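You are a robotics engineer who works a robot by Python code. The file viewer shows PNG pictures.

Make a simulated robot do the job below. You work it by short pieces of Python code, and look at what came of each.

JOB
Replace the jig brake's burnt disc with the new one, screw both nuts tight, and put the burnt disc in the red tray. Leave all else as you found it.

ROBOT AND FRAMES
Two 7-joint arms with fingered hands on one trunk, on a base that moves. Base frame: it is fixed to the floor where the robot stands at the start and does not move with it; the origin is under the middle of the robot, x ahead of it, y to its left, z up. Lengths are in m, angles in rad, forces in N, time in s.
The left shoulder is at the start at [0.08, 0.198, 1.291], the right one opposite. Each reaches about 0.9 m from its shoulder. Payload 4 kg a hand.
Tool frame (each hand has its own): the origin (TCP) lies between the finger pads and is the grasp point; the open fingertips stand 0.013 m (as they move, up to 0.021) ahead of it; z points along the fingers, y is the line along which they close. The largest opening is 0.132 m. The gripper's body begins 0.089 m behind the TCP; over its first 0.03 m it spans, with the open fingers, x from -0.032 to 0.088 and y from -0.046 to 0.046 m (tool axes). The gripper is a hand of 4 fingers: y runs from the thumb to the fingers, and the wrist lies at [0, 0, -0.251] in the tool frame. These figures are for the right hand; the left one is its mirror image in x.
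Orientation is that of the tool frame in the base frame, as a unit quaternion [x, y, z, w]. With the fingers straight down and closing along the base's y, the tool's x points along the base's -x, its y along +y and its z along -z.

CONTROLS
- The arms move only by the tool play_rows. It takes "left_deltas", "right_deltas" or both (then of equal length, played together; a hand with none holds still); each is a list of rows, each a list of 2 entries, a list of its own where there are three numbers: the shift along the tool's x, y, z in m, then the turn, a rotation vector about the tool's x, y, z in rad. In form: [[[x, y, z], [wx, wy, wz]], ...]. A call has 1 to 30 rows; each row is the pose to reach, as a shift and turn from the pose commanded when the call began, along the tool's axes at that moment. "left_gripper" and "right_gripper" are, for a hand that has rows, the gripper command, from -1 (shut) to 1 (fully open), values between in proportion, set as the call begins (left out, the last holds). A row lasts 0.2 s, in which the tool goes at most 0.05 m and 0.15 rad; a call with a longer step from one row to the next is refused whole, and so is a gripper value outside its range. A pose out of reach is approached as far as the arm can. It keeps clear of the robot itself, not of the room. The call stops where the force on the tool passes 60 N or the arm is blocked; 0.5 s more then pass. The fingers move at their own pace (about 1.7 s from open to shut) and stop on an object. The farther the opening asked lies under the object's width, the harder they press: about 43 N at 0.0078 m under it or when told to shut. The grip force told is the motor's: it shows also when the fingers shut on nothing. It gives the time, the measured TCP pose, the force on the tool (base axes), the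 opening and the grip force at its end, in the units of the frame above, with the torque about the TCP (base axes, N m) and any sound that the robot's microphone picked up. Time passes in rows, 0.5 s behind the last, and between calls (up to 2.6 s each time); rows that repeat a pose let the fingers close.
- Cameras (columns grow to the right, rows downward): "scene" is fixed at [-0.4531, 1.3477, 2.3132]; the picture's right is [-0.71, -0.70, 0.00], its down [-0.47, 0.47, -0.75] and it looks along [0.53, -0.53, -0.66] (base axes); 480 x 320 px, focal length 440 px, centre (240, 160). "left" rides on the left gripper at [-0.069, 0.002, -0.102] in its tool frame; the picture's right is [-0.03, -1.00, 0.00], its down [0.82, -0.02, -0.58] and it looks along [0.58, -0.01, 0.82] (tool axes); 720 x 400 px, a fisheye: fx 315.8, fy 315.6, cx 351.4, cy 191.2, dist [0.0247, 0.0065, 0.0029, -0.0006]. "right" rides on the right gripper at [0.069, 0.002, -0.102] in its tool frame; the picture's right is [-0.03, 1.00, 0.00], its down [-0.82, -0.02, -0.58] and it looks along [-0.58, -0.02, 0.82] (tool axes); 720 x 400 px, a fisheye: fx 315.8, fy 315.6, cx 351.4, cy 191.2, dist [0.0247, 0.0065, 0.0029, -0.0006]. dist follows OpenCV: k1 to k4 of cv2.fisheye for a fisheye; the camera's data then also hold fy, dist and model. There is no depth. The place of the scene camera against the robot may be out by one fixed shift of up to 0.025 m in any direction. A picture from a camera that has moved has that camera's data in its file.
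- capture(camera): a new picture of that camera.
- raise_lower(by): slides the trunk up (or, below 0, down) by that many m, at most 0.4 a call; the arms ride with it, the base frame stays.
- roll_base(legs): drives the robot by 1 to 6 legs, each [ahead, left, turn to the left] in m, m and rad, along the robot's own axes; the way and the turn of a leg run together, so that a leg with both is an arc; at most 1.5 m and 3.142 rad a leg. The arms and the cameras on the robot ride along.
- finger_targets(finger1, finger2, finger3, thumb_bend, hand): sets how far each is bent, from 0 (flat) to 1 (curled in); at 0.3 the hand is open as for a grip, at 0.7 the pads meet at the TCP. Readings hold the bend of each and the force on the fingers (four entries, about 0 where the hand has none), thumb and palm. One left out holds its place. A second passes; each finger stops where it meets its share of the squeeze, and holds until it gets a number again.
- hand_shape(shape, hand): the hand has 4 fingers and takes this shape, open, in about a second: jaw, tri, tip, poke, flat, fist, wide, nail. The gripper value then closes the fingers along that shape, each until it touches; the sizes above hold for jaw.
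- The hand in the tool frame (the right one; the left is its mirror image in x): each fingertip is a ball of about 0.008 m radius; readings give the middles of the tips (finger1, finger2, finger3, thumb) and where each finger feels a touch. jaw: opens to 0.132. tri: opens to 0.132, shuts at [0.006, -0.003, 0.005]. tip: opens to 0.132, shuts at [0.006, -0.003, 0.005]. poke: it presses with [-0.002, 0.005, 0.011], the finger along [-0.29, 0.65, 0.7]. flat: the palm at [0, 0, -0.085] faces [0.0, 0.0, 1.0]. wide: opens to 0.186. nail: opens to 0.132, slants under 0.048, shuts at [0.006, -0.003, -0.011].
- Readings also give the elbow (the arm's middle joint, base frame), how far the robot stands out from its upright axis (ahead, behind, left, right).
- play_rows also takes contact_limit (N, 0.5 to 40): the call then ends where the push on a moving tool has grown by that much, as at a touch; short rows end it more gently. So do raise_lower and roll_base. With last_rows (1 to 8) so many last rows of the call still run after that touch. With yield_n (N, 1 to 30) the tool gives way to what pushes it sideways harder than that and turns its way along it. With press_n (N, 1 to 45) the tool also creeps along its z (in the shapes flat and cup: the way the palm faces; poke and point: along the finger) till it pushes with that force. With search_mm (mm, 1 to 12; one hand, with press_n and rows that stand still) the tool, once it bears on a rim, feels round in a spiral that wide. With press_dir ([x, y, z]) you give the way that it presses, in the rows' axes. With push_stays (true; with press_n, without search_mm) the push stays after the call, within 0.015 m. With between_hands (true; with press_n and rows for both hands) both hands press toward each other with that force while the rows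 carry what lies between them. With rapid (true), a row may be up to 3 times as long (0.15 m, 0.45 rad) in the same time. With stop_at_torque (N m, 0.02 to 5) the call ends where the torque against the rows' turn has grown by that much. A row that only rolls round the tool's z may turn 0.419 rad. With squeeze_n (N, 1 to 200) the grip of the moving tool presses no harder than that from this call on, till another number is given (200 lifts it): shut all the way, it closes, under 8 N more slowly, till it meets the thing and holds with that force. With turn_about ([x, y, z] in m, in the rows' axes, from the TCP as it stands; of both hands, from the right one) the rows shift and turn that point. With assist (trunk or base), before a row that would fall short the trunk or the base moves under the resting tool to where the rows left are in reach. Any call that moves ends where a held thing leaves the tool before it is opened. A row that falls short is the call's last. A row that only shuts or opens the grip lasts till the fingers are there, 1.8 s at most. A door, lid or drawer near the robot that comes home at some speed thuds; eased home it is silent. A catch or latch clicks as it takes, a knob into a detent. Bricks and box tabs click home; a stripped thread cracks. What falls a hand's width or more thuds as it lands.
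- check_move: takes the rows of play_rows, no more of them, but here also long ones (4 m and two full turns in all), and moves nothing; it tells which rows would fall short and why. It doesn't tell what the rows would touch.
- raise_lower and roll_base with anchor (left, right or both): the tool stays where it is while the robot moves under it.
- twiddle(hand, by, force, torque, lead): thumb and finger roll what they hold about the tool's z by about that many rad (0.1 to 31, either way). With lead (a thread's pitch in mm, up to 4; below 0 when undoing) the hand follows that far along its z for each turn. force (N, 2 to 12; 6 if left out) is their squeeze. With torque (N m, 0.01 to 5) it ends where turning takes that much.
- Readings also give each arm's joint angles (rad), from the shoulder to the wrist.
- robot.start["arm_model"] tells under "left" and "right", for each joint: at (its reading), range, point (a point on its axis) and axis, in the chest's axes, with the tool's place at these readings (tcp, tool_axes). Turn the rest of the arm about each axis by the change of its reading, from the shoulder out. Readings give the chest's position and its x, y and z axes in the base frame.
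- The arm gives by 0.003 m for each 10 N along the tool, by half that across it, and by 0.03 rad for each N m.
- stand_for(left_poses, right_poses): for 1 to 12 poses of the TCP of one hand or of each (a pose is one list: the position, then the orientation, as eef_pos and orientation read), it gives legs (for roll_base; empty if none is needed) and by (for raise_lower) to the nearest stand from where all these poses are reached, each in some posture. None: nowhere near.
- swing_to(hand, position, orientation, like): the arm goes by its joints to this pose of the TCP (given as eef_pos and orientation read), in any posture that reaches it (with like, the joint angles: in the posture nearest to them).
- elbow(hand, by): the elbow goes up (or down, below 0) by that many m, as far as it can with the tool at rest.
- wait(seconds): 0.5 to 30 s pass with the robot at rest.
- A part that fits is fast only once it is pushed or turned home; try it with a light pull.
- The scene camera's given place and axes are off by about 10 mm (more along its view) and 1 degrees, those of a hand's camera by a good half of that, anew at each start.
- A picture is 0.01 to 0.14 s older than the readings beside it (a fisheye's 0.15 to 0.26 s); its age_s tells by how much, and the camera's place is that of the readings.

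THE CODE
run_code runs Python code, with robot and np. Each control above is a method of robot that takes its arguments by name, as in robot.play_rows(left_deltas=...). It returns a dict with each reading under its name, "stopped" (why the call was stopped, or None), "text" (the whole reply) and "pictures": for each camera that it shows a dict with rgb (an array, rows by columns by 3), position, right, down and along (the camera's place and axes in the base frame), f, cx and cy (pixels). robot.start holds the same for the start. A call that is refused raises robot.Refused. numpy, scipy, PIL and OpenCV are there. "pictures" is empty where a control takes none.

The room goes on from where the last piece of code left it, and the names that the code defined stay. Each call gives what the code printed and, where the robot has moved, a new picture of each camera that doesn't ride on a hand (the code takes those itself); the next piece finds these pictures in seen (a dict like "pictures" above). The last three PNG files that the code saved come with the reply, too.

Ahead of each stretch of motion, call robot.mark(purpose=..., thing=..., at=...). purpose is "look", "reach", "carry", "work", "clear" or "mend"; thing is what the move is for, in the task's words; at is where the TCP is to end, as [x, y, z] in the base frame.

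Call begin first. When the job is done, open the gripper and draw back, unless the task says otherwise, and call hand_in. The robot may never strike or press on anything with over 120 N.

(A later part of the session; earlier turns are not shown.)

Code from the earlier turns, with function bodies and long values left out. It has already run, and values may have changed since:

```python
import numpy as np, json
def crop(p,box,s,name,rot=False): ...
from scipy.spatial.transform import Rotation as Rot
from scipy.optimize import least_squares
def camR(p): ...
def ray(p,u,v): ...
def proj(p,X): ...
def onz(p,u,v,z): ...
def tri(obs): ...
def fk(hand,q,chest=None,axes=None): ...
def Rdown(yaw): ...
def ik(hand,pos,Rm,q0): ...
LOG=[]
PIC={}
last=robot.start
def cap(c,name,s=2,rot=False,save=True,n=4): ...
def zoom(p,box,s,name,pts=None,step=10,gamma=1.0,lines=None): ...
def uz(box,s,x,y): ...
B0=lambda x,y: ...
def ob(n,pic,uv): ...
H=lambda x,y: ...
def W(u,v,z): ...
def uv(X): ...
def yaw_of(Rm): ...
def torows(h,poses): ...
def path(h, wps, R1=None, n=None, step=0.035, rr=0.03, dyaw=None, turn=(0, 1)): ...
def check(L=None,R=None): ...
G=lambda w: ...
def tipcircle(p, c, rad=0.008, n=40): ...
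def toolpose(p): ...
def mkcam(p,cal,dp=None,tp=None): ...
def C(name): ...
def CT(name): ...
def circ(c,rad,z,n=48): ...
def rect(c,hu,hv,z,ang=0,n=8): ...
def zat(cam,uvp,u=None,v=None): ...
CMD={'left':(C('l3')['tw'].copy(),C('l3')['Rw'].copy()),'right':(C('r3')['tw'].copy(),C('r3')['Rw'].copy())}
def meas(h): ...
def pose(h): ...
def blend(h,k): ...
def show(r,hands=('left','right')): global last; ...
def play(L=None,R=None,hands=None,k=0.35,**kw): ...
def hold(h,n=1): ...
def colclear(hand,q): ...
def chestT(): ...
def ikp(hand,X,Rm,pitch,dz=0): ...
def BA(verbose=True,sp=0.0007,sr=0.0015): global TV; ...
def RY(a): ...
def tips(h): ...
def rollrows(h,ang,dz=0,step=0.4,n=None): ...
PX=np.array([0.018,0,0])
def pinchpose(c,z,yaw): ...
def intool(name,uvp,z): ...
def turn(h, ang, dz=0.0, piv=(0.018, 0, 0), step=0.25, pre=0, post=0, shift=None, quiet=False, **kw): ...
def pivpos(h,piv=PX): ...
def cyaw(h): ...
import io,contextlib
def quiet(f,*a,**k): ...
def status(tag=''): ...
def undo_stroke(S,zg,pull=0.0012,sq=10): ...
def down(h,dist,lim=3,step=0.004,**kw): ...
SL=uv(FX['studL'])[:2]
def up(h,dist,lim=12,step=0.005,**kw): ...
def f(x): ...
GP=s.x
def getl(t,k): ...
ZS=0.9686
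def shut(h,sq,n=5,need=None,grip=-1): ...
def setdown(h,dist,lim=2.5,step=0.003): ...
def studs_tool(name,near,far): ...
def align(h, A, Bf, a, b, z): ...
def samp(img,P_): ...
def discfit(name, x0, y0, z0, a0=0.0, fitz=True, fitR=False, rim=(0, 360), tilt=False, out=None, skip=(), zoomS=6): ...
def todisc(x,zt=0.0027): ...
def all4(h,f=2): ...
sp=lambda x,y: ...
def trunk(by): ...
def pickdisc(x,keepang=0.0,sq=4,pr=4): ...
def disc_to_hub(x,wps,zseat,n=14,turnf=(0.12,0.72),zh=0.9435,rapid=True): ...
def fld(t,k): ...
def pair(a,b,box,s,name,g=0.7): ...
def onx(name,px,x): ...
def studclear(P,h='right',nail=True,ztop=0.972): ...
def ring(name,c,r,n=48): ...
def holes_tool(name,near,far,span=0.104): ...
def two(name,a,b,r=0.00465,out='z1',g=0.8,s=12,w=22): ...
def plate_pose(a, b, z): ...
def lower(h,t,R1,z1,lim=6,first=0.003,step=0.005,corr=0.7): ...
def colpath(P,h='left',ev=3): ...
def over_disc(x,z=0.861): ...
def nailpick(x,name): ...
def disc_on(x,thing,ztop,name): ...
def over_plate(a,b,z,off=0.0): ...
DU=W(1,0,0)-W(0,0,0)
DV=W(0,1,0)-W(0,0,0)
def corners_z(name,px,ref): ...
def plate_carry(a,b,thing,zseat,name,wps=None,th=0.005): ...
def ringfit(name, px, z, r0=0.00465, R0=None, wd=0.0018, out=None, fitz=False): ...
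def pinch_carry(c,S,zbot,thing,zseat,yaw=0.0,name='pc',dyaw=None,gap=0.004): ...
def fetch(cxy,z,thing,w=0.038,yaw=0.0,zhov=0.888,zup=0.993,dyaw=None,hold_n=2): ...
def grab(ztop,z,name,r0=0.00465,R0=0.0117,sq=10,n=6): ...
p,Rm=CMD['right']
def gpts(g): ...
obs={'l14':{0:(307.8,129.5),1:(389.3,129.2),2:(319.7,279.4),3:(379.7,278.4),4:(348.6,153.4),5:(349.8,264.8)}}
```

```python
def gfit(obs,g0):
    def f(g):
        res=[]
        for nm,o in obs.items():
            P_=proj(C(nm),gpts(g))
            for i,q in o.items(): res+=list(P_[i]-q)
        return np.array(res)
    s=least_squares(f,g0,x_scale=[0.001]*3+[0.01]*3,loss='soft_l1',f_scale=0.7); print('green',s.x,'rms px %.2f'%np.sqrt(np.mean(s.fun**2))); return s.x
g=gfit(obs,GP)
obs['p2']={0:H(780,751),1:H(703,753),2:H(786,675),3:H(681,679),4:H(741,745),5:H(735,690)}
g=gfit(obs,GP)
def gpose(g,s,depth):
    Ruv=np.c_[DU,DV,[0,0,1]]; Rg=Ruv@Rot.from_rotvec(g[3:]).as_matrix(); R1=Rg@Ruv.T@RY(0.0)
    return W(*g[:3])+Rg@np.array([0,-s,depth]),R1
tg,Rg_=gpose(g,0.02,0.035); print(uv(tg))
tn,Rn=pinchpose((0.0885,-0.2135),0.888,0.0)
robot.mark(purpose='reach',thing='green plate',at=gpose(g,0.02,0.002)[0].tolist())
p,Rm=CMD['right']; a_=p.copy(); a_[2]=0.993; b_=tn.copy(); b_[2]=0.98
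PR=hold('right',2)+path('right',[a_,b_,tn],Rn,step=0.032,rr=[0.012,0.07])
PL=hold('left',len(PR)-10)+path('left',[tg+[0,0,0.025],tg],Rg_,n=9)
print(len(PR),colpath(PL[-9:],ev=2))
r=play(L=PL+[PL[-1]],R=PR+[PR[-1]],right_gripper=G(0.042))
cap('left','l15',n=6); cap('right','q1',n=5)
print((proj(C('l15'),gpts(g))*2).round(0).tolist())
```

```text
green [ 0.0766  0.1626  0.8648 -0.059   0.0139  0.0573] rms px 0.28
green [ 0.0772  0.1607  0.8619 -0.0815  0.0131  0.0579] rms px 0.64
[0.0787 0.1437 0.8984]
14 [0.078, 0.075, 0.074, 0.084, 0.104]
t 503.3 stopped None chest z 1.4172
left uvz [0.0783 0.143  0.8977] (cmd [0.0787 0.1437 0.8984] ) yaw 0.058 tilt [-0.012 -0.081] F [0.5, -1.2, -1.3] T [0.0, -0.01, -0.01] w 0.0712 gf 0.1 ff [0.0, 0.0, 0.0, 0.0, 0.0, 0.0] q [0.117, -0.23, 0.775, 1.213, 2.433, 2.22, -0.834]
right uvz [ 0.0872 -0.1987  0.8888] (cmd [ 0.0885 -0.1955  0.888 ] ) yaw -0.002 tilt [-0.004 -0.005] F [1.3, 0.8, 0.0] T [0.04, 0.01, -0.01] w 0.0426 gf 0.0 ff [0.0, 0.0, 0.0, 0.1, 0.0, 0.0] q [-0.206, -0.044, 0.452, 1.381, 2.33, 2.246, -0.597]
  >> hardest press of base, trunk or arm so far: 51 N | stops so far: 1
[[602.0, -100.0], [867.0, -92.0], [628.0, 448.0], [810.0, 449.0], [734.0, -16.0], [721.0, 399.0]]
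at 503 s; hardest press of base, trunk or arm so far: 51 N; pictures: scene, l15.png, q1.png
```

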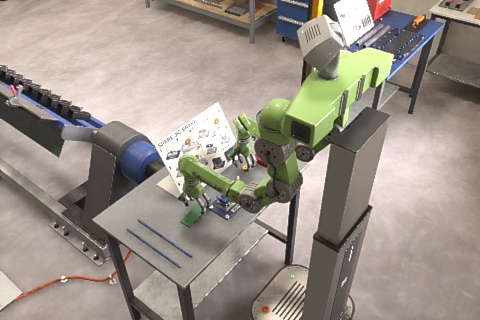

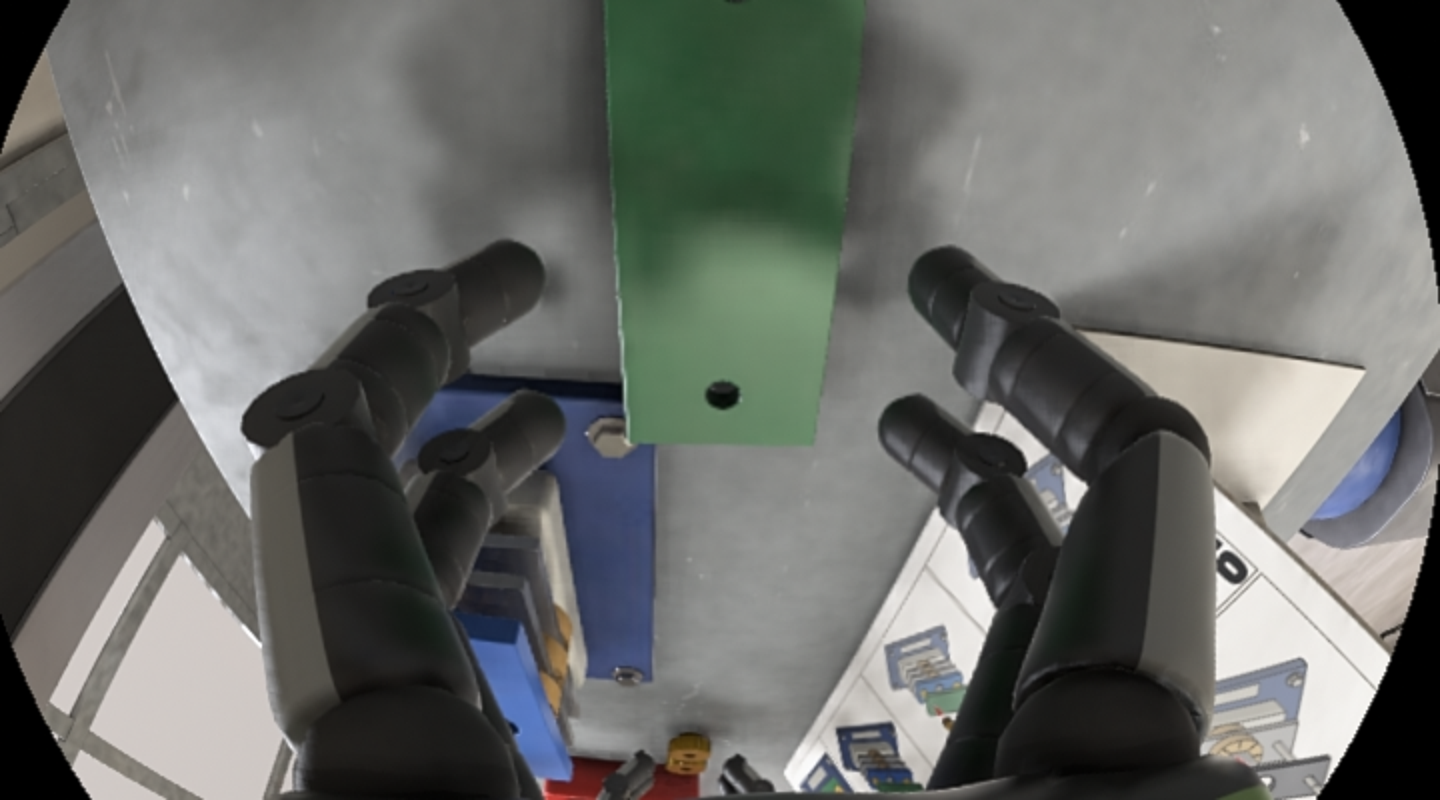

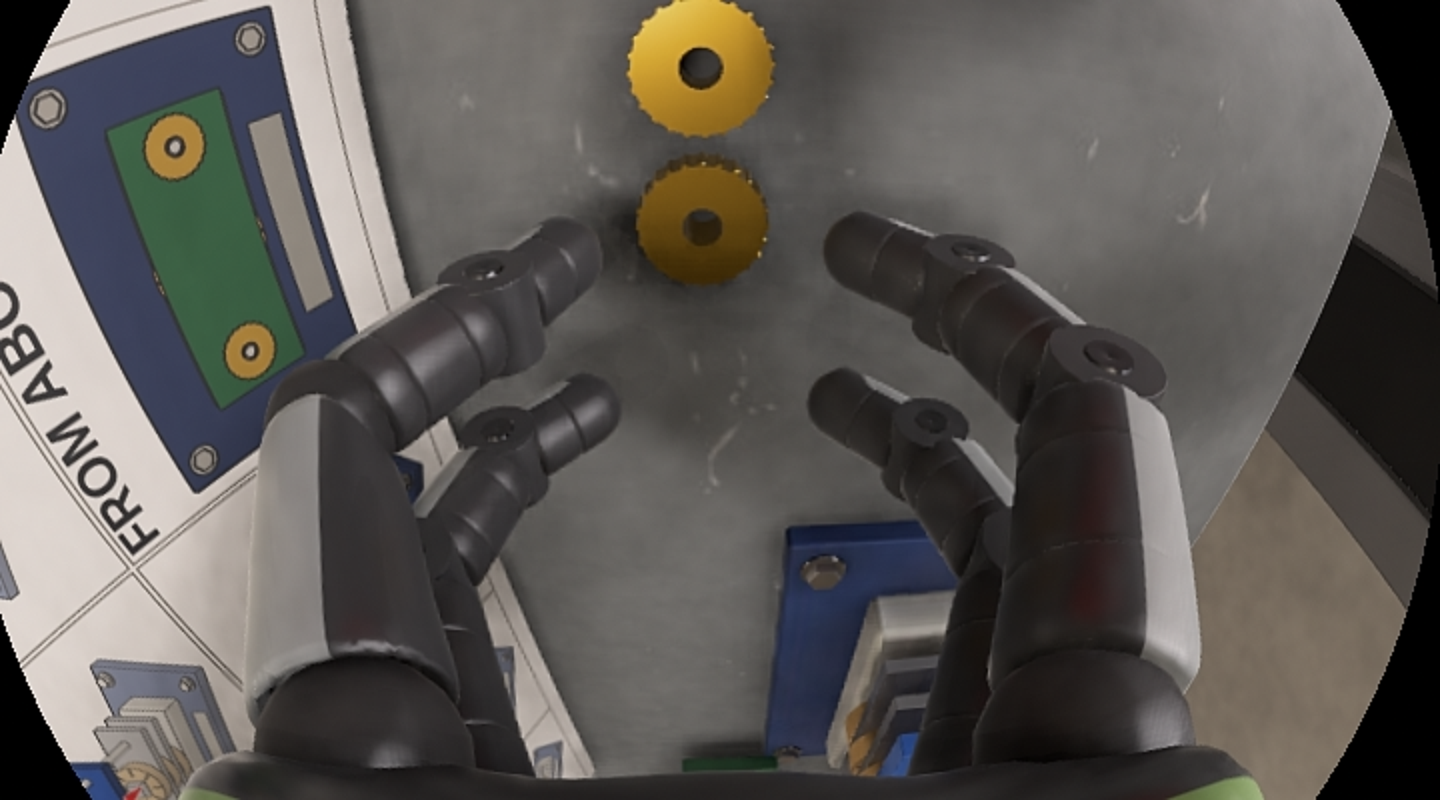

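```python
obs['l15']={2:H(629,443),3:H(814,444),5:H(723,395)}
g=gfit(obs,g)
tg,Rg_=gpose(g,0.02,0.0); pm,_=meas('left'); tg=tg+(CMD['left'][0]-pm)*0.3; print(uv(tg))
zax=Rg_[:,2]
r=quiet(play,L=path('left',[tg-zax*0.010],Rg_,n=5))
with contextlib.redirect_stdout(io.StringIO()): r=play(L=[(tg-zax*d,Rg_) for d in (0.007,0.004,0.002,0.0005,-0.001)],contact_limit=3)
print(uv(meas('left')[0]),r['stopped'],r['left_finger forces'],r['left_force']); tips('left')
cap('left','l16',n=5)
```

```text
green [ 0.0772  0.1612  0.8618 -0.0746  0.0119  0.0601] rms px 0.86
[0.0785 0.1414 0.8634]
[0.0788 0.1413 0.866 ] stopped in row 5 (left hand): the force on the tool changed by as much as was asked; the commanded pose now lies on the row's line, as far along as the tool got [0.0, 0.0, 0.0, 0.0, 0.3, 0.0] [-0.5, -1.1, 0.6]
  tips [[-0.018, 0.0438, 0.0046], [0.0174, 0.0445, 0.0055], [0.0181, -0.0448, 0.0054], [-0.0198, -0.0447, 0.0055]] touch None
at 506 s; hardest press of base, trunk or arm so far: 51 N; pictures: scene, l16.png
```

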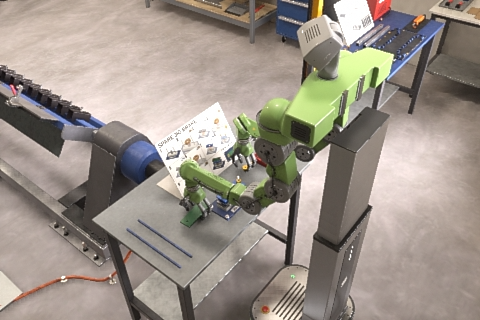

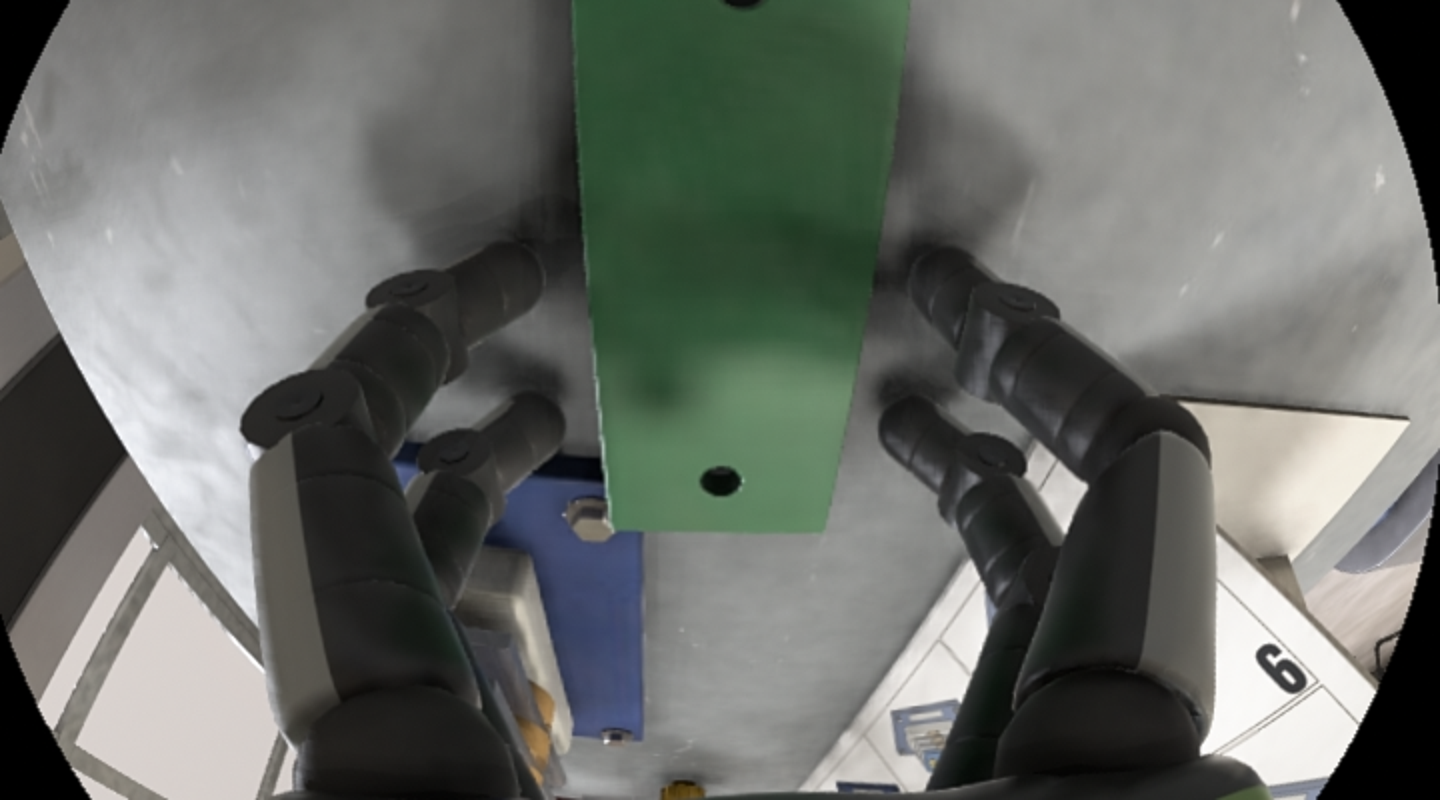

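```python
r=quiet(play,L=hold('left',6),left_gripper=G(0.044),squeeze_n=16,press_n=4)
print(uv(meas('left')[0]),r['left_grip_width'],r['left_finger forces'],r.get('left_mean force')); tips('left')
cap('left','l17',n=6)
def platefit(name,x0,out=None):
    # pose (tool frame) of the green plate's top: centre xyz, rotvec; from its long edges, far end and far hole
    cam=CT(name); rgb=PIC[name]['rgb']; gr=(rgb[...,1]-0.5*(rgb[...,0]+rgb[...,2]))/(rgb.sum(2)+30); x=np.array(x0,float); hw=0.0266
    def T(x,l): return x[:3]+np.atleast_2d(l)@Rot.from_rotvec(x[3:]).as_matrix().T
    for wd in (0.003,0.002,0.0015):
        pts=[];kind=[]
        s=np.linspace(-wd,wd,41)
        def edge(L,k):
            q=proj(cam,T(x,L))
            if q[:,1].min()<2: return
            v=samp(gr,q)
            if v[:5].mean()<0.035 or v[-5:].mean()>0.4*v[:5].mean(): return
            lv=(v[:5].mean()+v[-5:].mean())/2; j=np.where((v[:-1]>=lv)&(v[1:]<lv))[0]
            if len(j)==0: return
            j=j[-1]; i=j+(v[j]-lv)/(v[j]-v[j+1]); pts.append([np.interp(i,range(41),q[:,0]),np.interp(i,range(41),q[:,1])]); kind.append(k)
        for xx in np.arange(-0.068,0.068,0.003):
            xt=x[0]+xx
            if min(abs(xt-0.018),abs(xt+0.018))<0.012 or -0.035<xt<0.02: continue
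            for sg in (1,-1): edge(np.c_[np.full(41,xx),sg*(hw+s),0*s],sg)
        for yy in np.linspace(-0.02,0.02,12): edge(np.c_[0.0697+s,np.full(41,yy),0*s],0)
        D=np.array([ray(cam,*q)[1] for q in pts]); o=cam['position']; kind=np.array(kind)
        def f(v):
            y=np.r_[v[:3],0,v[3:]]; Rm=Rot.from_rotvec(y[3:]).as_matrix(); o_=(o-y[:3])@Rm; D_=D@Rm; L=o_+D_*(-o_[2]/D_[:,2:3])
            return np.where(kind==0,L[:,0]-0.0697,L[:,1]-kind*hw)*1000
        sol=least_squares(f,np.r_[x[:3],x[4:]],loss='soft_l1',f_scale=0.15,x_scale=[0.001]*3+[0.01]*2); x=np.r_[sol.x[:3],0,sol.x[3:]]
    a,b=T(x,[[-0.052,0,0],[0.052,0,0]])
    print('plate',name,x,'rms %.2f'%np.sqrt(np.mean(sol.fun**2)),len(pts),'holes',a,b)
    if out: zoom(name,(270,0,470,290),4,out,pts=pts,lines=[ring(name,a,0.00465),ring(name,b,0.00465)],gamma=0.8)
    return x,a,b
platefit('l29',[0,0,0.003,0,0,0])
xg,a,b=platefit('l17',[-0.0195,0,0.0025,0,0,0],out='z1')
```

```text
[0.0792 0.1417 0.8653] 0.0502 [13.9, 13.9, 13.4, 0.1, 15.5, 0.0] [-0.05, -0.25, 4.29]
  tips [[-0.0177, 0.0312, 0.0043], [0.0179, 0.0316, 0.0055], [0.0188, -0.0324, 0.0058], [-0.0188, -0.032, 0.0055]] touch [[-0.0188, 0.0267, 0.0049], [0.0176, 0.0271, 0.0054], [0.018, -0.0275, 0.0054], [-0.0185, -0.0281, 0.0059]]
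plate l29 [ 0.0007  0.0001  0.002   0.     -0.0108 -0.0116] rms 0.09 60 holes [-0.0513  0.0007  0.0015] [ 0.0527 -0.0005  0.0026]
plate l17 [-0.0205 -0.0001  0.0009  0.     -0.0052  0.0024] rms 0.08 47 holes [-0.0725 -0.0002  0.0007] [0.0315 0.0001 0.0012]
at 509 s; hardest press of base, trunk or arm so far: 51 N; pictures: scene, l17.png, z1.png
```

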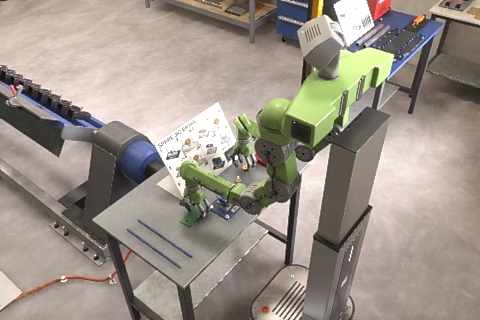

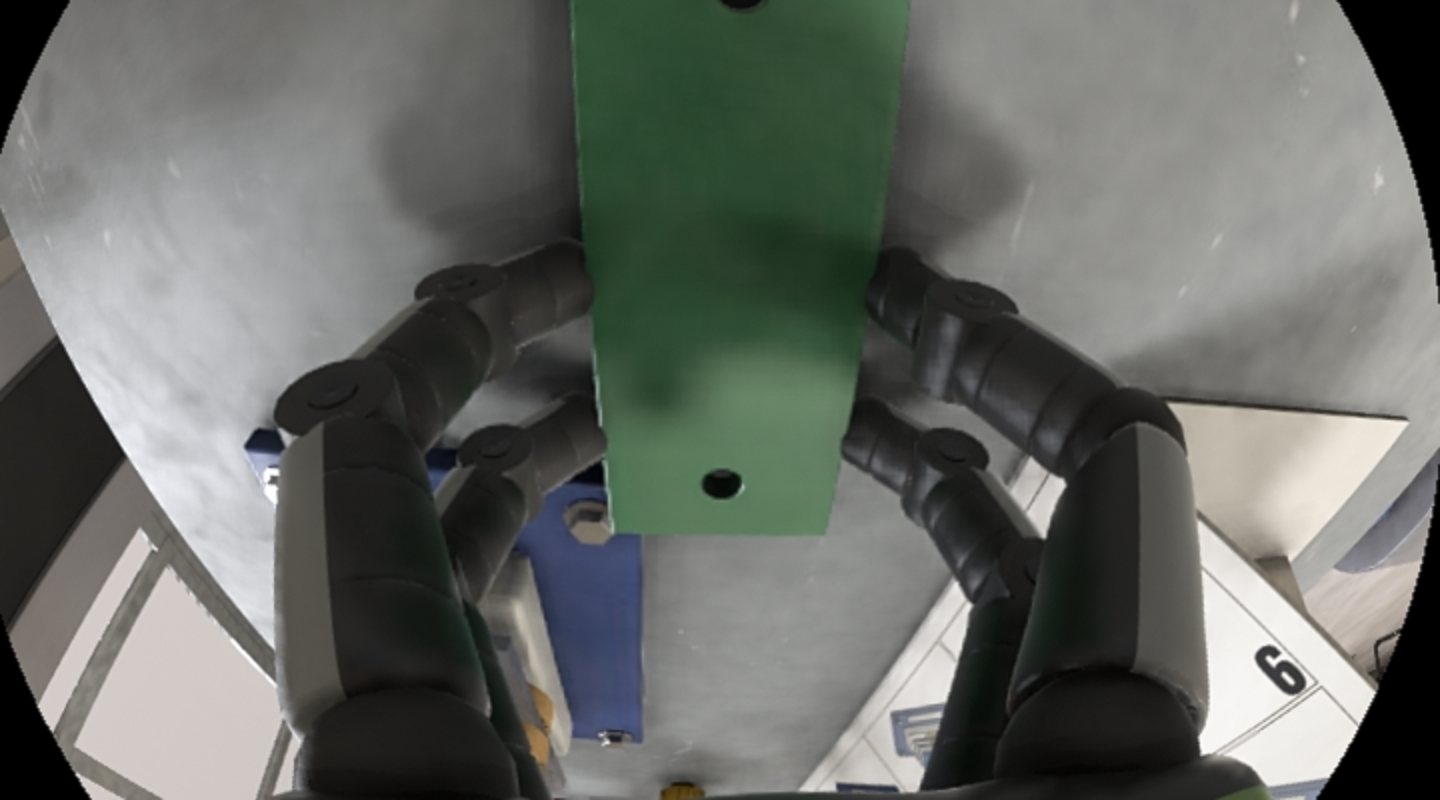

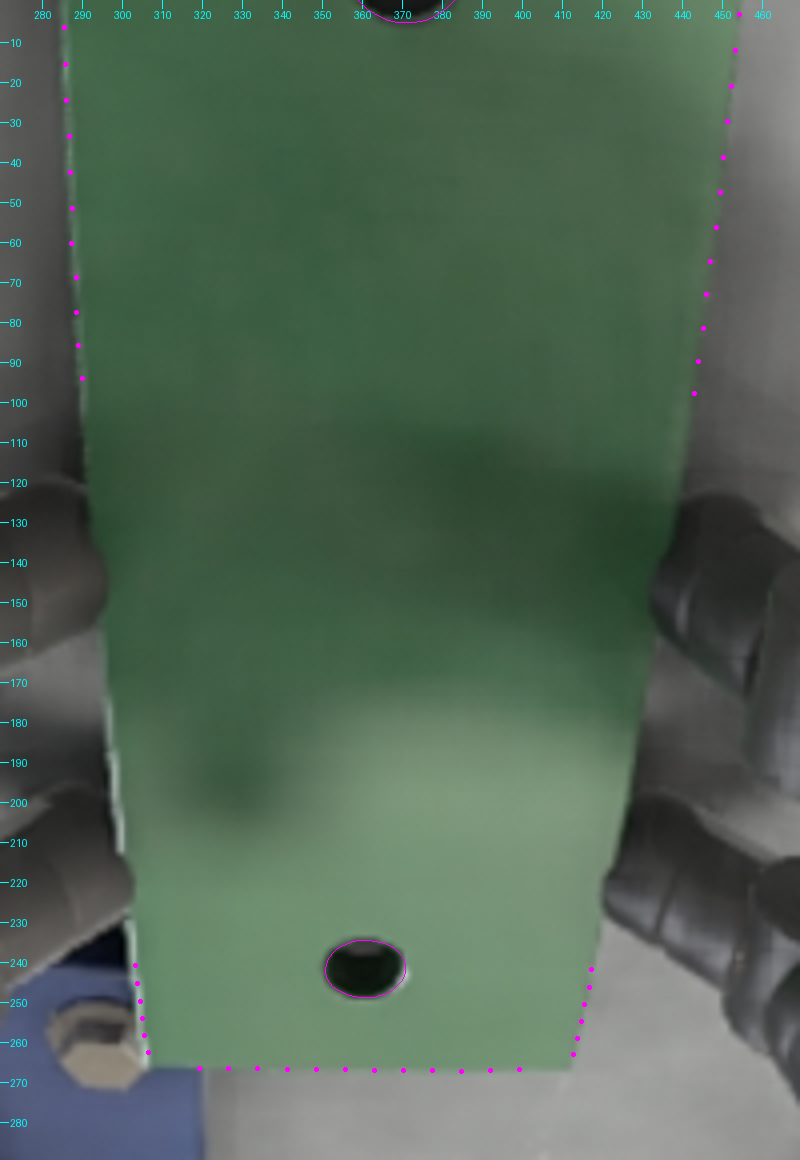

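```python
t,R1=plate_pose(a,b,0.987); t=t-0.0002*DU+0.0004*DV
robot.mark(purpose='carry',thing='green plate',at=np.r_[t[:2],0.9545].tolist())
p,Rm=CMD['left']; a_=p.copy(); a_[2]=1.0; b_=t.copy(); b_[2]=1.0
P=[(p+[0,0,0.003],Rm)]; CMD0=CMD['left']; CMD['left']=P[0]
P=P+path('left',[a_,b_,t],R1,step=0.02,rr=[0.06,0.008],turn=(0.08,0.6)); CMD['left']=CMD0
print(len(P),colpath(P)); print([tuple(uv(q[0]).round(3)) for q in P[::2]])
r=quiet(play,L=P+[P[-1]])
cap('left','l18',n=6); print('at',uv(meas('left')[0]),'want',uv(t),'stud px',proj(C('l18'),W(*SL,ZS)),last['left_finger forces'])
xg,a,b=platefit('l18',xg)
p,Rm=meas('left'); print('holes',uv(p+Rm@a),uv(p+Rm@b))
```

```text
plate pose [ 0.0027 -0.0222  0.987 ] yaw 0.0047 holes at [0.0025 0.0503] [ 0.0028 -0.0537]
21 [0.078, 0.066, 0.05, 0.057, 0.077, 0.095, 0.107]
[(np.float64(0.079), np.float64(0.142), np.float64(0.868)), (np.float64(0.079), np.float64(0.142), np.float64(0.877)), (np.float64(0.079), np.float64(0.142), np.float64(0.904)), (np.float64(0.079), np.float64(0.142), np.float64(0.942)), (np.float64(0.075), np.float64(0.133), np.float64(0.978)), (np.float64(0.062), np.float64(0.104), np.float64(0.998)), (np.float64(0.045), np.float64(0.07), np.float64(1.0)), (np.float64(0.029), np.float64(0.035), np.float64(1.0)), (np.float64(0.013), np.float64(0.0), np.float64(1.0)), (np.float64(0.003), np.float64(-0.021), np.float64(0.995)), (np.float64(0.003), np.float64(-0.022), np.float64(0.987))]
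at [ 0.0016 -0.0228  0.9862] want [ 0.0025 -0.0218  0.987 ] stud px [[371.5209 -10.164 ]] [13.2, 13.7, 13.4, 0.0, 13.4, 0.0]
plate l18 [-0.0212 -0.0002  0.0012  0.      0.0061  0.0008] rms 0.11 46 holes [-0.0732 -0.0003  0.0015] [ 0.0308 -0.0002  0.0009]
holes [0.0016 0.0504 0.9845] [ 0.002  -0.0536  0.9854]
at 513 s; hardest press of base, trunk or arm so far: 51 N; pictures: scene, l18.png
```

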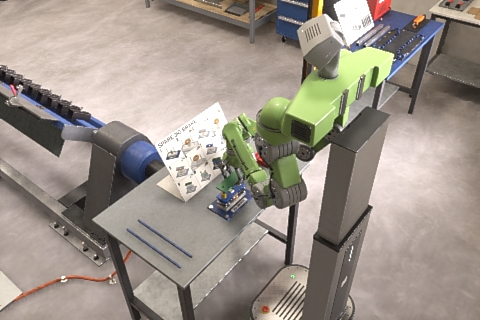

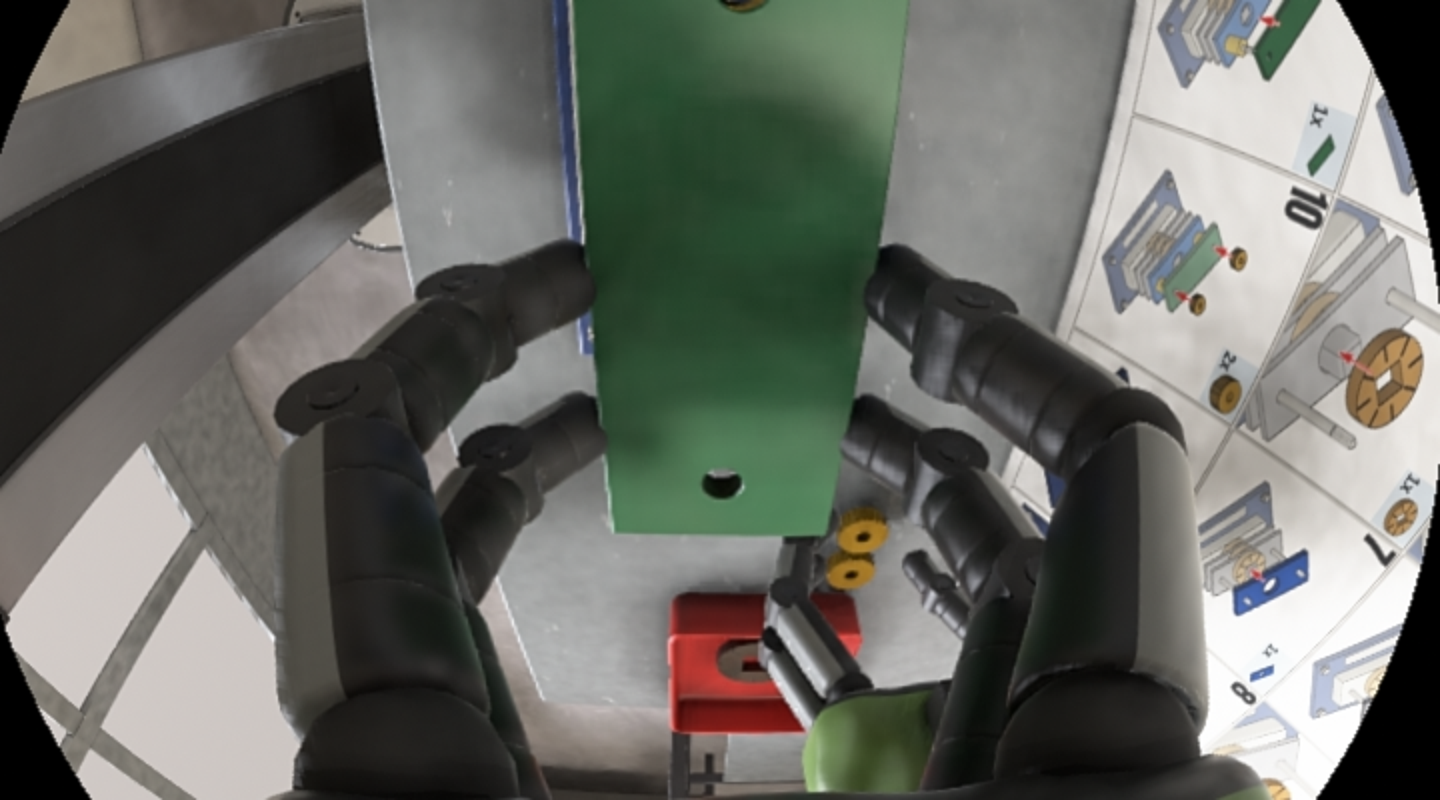

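```python
t,R1=plate_pose(a,b,0.987); t=t-0.0002*DU+0.0003*DV
r=lower('left',t,R1,0.9532,lim=5,first=0.002,step=0.004,corr=0.9)
cap('left','l19',n=5); xg,a,b=platefit('l19',xg); p,Rm=meas('left'); print('holes',uv(p+Rm@a),uv(p+Rm@b))
```

```text
plate pose [ 0.0025 -0.0229  0.987 ] yaw 0.0031 holes at [0.0025 0.0503] [ 0.0028 -0.0537]
t 515.5 stopped stopped in row 9 (left hand): the force on the tool changed by as much as was asked; the commanded pose now lies on the row's line, as far along as the tool got chest z 1.4204
left uvz [ 0.0015 -0.0228  0.961 ] (cmd [ 0.0026 -0.0222  0.9532] ) yaw 0.005 tilt [-0.001 -0.   ] F [0.9, -0.2, -1.9] T [-0.02, 0.0, 0.01] w 0.0502 gf 16.5 ff [13.0, 14.9, 15.1, 0.1, 13.4, 0.0] q [-0.431, -0.464, 0.962, 1.436, 2.154, 2.505, -0.553]
  >> hardest press of base, trunk or arm so far: 51 N | stops so far: 1 | stopped in row 9 (left hand): the force on the tool changed by as much as was asked; the commanded pose now lies on the row's line, as far along as the tool got

lower left [ 0.0015 -0.0228  0.961 ] stopped F [0.9, -0.2, -1.9] T [-0.02, 0.0, 0.01] ff [13.0, 14.9, 15.1, 0.1, 13.4, 0.0]
plate l19 [-0.0206 -0.0002  0.0017  0.      0.0235  0.0016] rms 0.12 47 holes [-0.0726 -0.0002  0.0029] [ 0.0313 -0.0001  0.0005]
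holes [0.0013 0.0498 0.9581] [ 0.0017 -0.0541  0.9606]
at 515 s; hardest press of base, trunk or arm so far: 51 N; pictures: scene, l19.png
```

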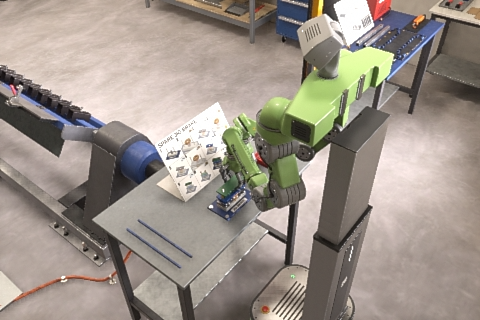

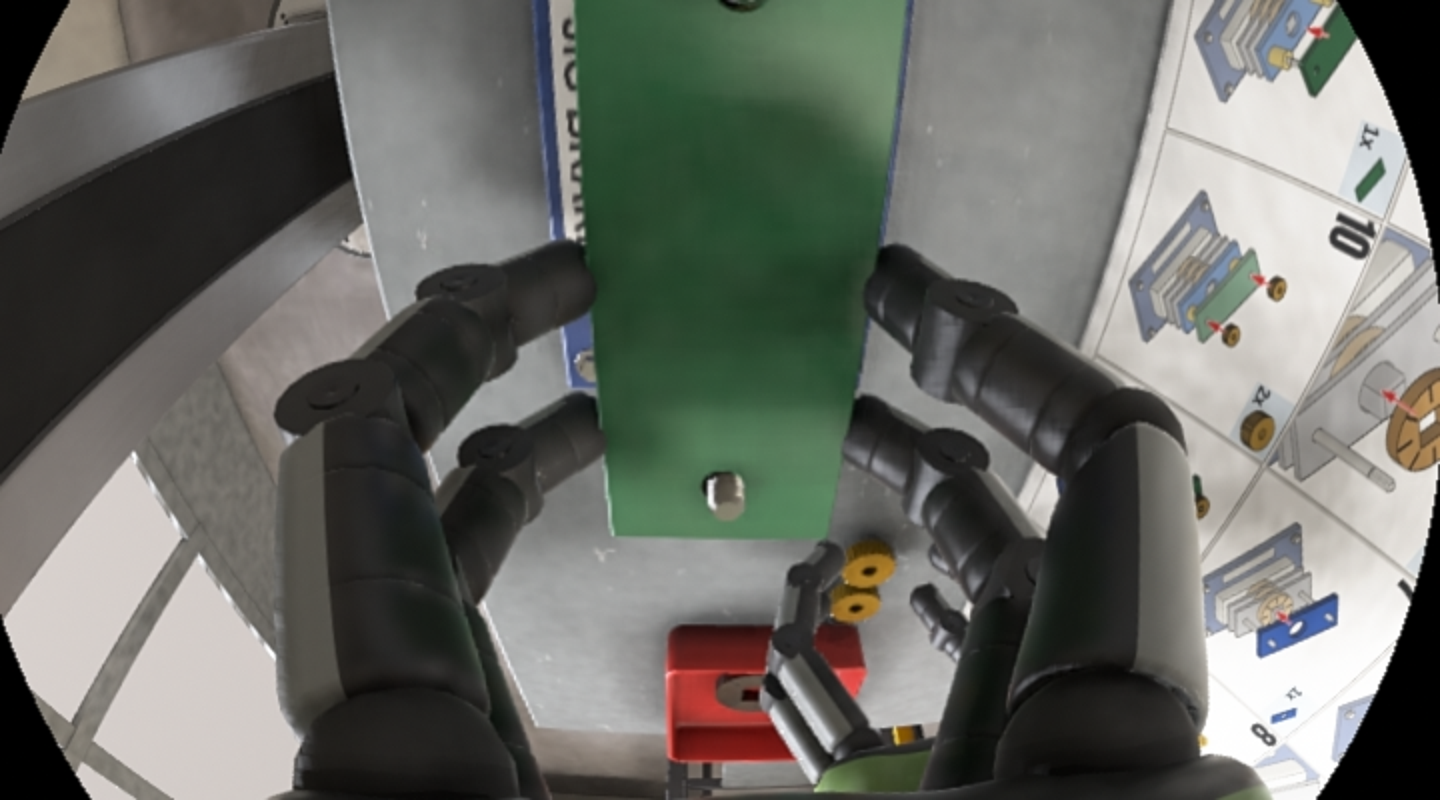

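```python
p,Rm=CMD['left']; q=p+0.0012*DU+0.0003*DV
with contextlib.redirect_stdout(io.StringIO()): r=play(L=[(np.r_[q[:2],z],Rm) for z in (0.960,0.958,0.956,0.954)],contact_limit=6)
print(r['stopped'],uv(meas('left')[0]),r['left_force'])
cap('left','l20',n=5); xg,a,b=platefit('l20',xg); p,Rm=meas('left'); print('holes',uv(p+Rm@a),uv(p+Rm@b))
cap('right','q2',n=6,save=False)
```

```text
None [ 0.0033 -0.0223  0.955 ] [-2.7, 0.1, 0.6]
plate l20 [-0.0203 -0.      0.0012  0.     -0.0039 -0.0008] rms 0.10 45 holes [-0.0723 -0.      0.001 ] [ 0.0317 -0.0001  0.0014]
holes [0.0033 0.0501 0.9541] [ 0.0033 -0.0539  0.9535]
at 517 s; hardest press of base, trunk or arm so far: 51 N; pictures: scene, l20.png
```

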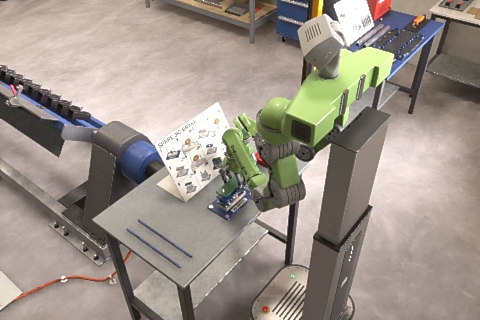

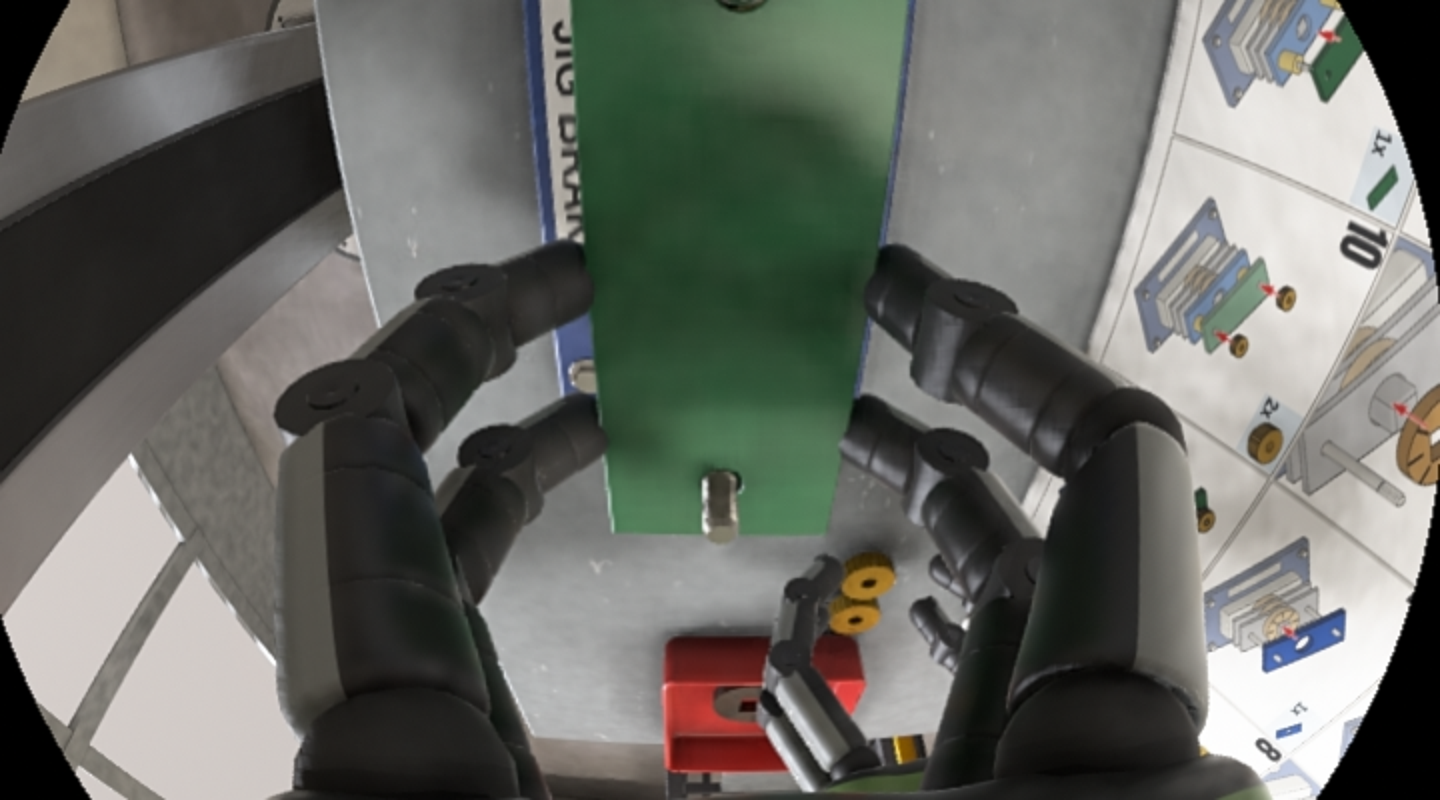

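```python
robot.mark(purpose='clear',thing='green plate',at=W(0.075,0.25,1.025).tolist())
p,Rm=CMD['left']; a_=p.copy(); a_[2]=1.0
PL=hold('left',2)+path('left',[a_,W(0.06,0.13,1.015),W(0.08,0.25,1.025)],RY(-0.2),step=0.032,rr=[0.02,0.05],turn=(0.25,1))
print(len(PL),colpath(PL,ev=2))
r=play(L=PL,left_gripper=G(0.072))
cap('left','l21',n=5)
for t_ in LOG:
    tt=float(fld(t_,'time'))
    if tt<160:
        p_=np.array(eval(fld(t_,'right_eef_pos'))); R_=Rot.from_quat(eval(fld(t_,'right_orientation'))).as_matrix()
        F=np.array(eval(fld(t_,'right_mean force') or fld(t_,'right_force'))); T=np.array(eval(fld(t_,'right_ft_torque')))
        print(tt,uv(p_+R_@PX),'j7',eval(fld(t_,'right_joint angles'))[6],'F',F,'Tz %.2f'%(T-np.cross(R_@PX,F))[2],fld(t_,'right_finger forces'),[l[:90] for l in t_.split('\n') if l.startswith(('stopped','heard'))])
```

```text
16 [0.107, 0.107, 0.105, 0.089, 0.068, 0.048, 0.047, 0.061]
t 521.5 stopped None chest z 1.4218
left uvz [0.0821 0.251  1.0242] (cmd [0.08  0.25  1.025] ) yaw -0.202 tilt [-0.003 -0.004] F [0.0, 0.7, 0.2] T [0.05, 0.0, 0.03] w 0.0706 gf 0.0 ff [0.1, 0.1, 0.1, 0.1, 0.0, 0.0] q [0.333, -0.323, 1.326, 0.925, 2.157, 2.503, -1.522]
  >> hardest press of base, trunk or arm so far: 51 N | stops so far: 1
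16.7 [ 0.003  -0.0712  0.969 ] j7 -0.356 F [ 0.5 -0.7  2.4] Tz -0.01 [2.4, 0.0, 0.0, 0.0, 0.1, 0.0] ['stopped in row 19 (right hand): the arm was blocked (hand on something outside); the comma']
18.7 [ 0.0024 -0.0707  0.9708] j7 -0.347 F [-0.4 -0.4  0.1] Tz -0.01 [0.1, 0.0, 0.1, 0.0, 0.1, 0.0] []
29.0 [ 0.008  -0.07    0.9717] j7 -0.658 F [-1.34 -0.94  0.05] Tz 0.08 [0.0, 0.0, 0.0, 0.1, 0.0, 0.0] ['stopped: the grip shut on nothing']
29.7 [ 0.0087 -0.071   0.9725] j7 -0.648 F [-0.3  0.3  0.6] Tz -0.02 [0.0, 0.1, 0.1, 0.1, 0.0, 0.0] []
30.9 [ 0.0083 -0.0708  0.9718] j7 -0.646 F [-0.15  0.39  0.03] Tz -0.05 [0.1, 0.0, 0.0, 0.0, 0.0, 0.1] []
32.2 [ 0.0158 -0.066   0.9722] j7 -1.126 F [ 0.6 -0.3  0.8] Tz -0.03 [0.3, 0.4, 0.2, 0.0, 1.1, 0.0] []
34.6 [ 0.0025 -0.0535  0.9719] j7 -1.079 F [ 0.2 -0.2  0. ] Tz 0.03 [0.1, 0.1, 0.0, 0.0, 0.0, 0.0] []
36.5 [ 0.0024 -0.0536  0.9718] j7 -1.079 F [0.04 0.   0.13] Tz 0.02 [3.0, 0.1, 0.0, 0.1, 3.7, 0.0] []
40.4 [ 0.0104 -0.0521  0.9784] j7 -2.606 F [12.29  3.3   8.87] Tz 0.04 [20.2, 0.0, 0.0, 0.1, 0.0, 0.0] []
41.7 [ 0.0033 -0.0526  0.9781] j7 -2.634 F [0.79 0.07 0.45] Tz -0.03 [0.0, 0.1, 0.0, 0.0, 0.0, 0.1] []
45.3 [ 0.0034 -0.0544  0.9743] j7 2.334 F [-0.9  0.4  0. ] Tz -0.03 [0.1, 0.0, 0.0, 0.1, 0.1, 0.0] []
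47.2 [ 0.0028 -0.0566  0.9696] j7 2.339 F [-0.39  0.06  0.22] Tz 0.01 [2.8, 0.0, 0.0, 0.0, 3.2, 0.0] []
48.9 [ 0.002  -0.0554  0.9705] j7 1.918 F [-0.6  0.4  0.3] Tz -0.31 [24.8, 0.1, 0.1, 0.0, 25.4, 0.0] []
51.3 [ 0.0038 -0.055   0.9701] j7 0.878 F [-1.3 -0.6  0.4] Tz -0.08 [22.8, 0.0, 0.0, 0.0, 22.4, 0.0] []
55.0 [ 0.0033 -0.0532  0.972 ] j7 -2.768 F [-2.48 -1.1   1.22] Tz -0.03 [9.9, 0.1, 0.1, 0.0, 11.6, 0.0] []
60.0 [ 0.0028 -0.0542  0.9708] j7 2.515 F [-0.3 -1.  -0.5] Tz -0.01 [0.0, 0.0, 0.1, 0.1, 0.1, 0.1] []
65.8 [ 0.0025 -0.0539  0.9727] j7 -2.775 F [-0.15  0.48 -1.47] Tz -0.01 [8.1, 0.0, 0.1, 0.0, 8.8, 0.0] []
70.9 [ 0.0014 -0.0543  0.972 ] j7 2.503 F [0.7 0.9 0.1] Tz 0.02 [0.1, 0.1, 0.0, 0.1, 0.1, 0.1] []
77.0 [ 0.0026 -0.0542  0.9739] j7 -2.716 F [-0.87  2.43 -0.22] Tz -0.03 [8.1, 0.0, 0.0, 0.0, 10.2, 0.0] []
81.9 [ 0.0018 -0.0533  0.9734] j7 2.517 F [0.2 0.2 0.2] Tz 0.00 [0.0, 0.1, 0.0, 0.0, 0.0, 0.0] []
88.0 [ 0.0033 -0.0535  0.9754] j7 -2.735 F [-0.28  1.02 -2.47] Tz 0.01 [8.3, 0.0, 0.0, 0.0, 9.1, 0.1] []
93.1 [ 0.0025 -0.0556  0.9743] j7 2.524 F [ 0.  -0.5  0.4] Tz 0.02 [0.1, 0.0, 0.1, 0.1, 0.0, 0.1] []
99.1 [ 0.0029 -0.0541  0.9766] j7 -2.742 F [-0.27  0.35 -0.5 ] Tz 0.02 [8.5, 0.0, 0.0, 0.0, 8.9, 0.0] []
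100.8 [ 0.002  -0.0524  1.001 ] j7 -2.855 F [ 1.1  0.  -0.9] Tz 0.02 [8.7, 0.0, 0.0, 0.0, 8.7, 0.0] []
106.3 [ 0.0894 -0.2484  0.8744] j7 -0.745 F [-0.2 -0.6 -0.7] Tz -0.01 [8.6, 0.0, 0.0, 0.0, 8.5, 0.0] []
107.8 [ 0.0884 -0.248   0.8656] j7 -0.721 F [-0.5  0.5  1.2] Tz -0.02 [9.8, 0.1, 0.1, 0.0, 9.5, 0.0] ['stopped in row 5 (right hand): the force on the tool changed by as much as was asked; the ']
110.5 [ 0.0882 -0.2489  0.9051] j7 -0.833 F [-0.1 -1.  -0.2] Tz 0.01 [0.1, 0.0, 0.0, 0.1, 0.1, 0.0] []
116.7 [0.0038 0.0506 0.9855] j7 2.683 F [-0.1 -0.2  0.1] Tz 0.03 [0.0, 0.0, 0.1, 0.0, 0.1, 0.0] []
117.8 [0.0021 0.0518 0.9714] j7 2.723 F [ 0.1  1.2 -0.1] Tz 0.01 [0.1, 0.0, 0.0, 0.0, 0.0, 0.0] []
120.9 [0.001  0.0531 0.9685] j7 2.724 F [-0.02  0.36 -0.03] Tz 0.01 [21.0, 0.0, 0.0, 0.0, 20.9, 0.0] []
122.5 [0.0035 0.0516 0.9716] j7 2.585 F [1.4 0.2 0.4] Tz -0.04 [13.9, 0.1, 0.0, 0.1, 12.6, 0.1] []
123.9 [0.0027 0.0494 0.9715] j7 2.292 F [ 1.3 -0.5  0.6] Tz -0.28 [23.7, 0.0, 0.0, 0.0, 22.9, 0.0] []
126.5 [0.0011 0.0513 0.9719] j7 1.154 F [-0.3  0.9 -0.5] Tz -0.03 [9.9, 0.1, 0.1, 0.1, 8.5, 0.0] []
129.8 [0.0031 0.0509 0.9723] j7 -2.496 F [ 2.7   1.61 -1.37] Tz -0.06 [10.3, 0.0, 0.0, 0.1, 9.7, 0.0] []
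134.9 [0.0014 0.0493 0.9736] j7 2.529 F [-0.3  0.2  0.9] Tz 0.01 [0.0, 0.0, 0.1, 0.0, 0.0, 0.0] []
140.8 [0.0015 0.0494 0.9737] j7 -2.482 F [-0.54  0.79  0.07] Tz 0.01 [3.7, 0.1, 0.1, 0.0, 4.8, 0.0] []
146.5 [0.0013 0.05   0.972 ] j7 2.585 F [ 0.   0.6 -0.6] Tz -0.01 [0.0, 0.0, 0.1, 0.0, 0.1, 0.0] []
152.3 [0.0018 0.0505 0.9744] j7 -2.466 F [ 0.36  0.2  -0.71] Tz -0.02 [8.9, 0.1, 0.0, 0.1, 9.0, 0.0] []
157.3 [0.0029 0.0503 0.9731] j7 2.527 F [-0.8  0.2  0.1] Tz -0.01 [0.0, 0.0, 0.1, 0.0, 0.1, 0.0] []
at 521 s; hardest press of base, trunk or arm so far: 51 N; pictures: scene, l21.png
```

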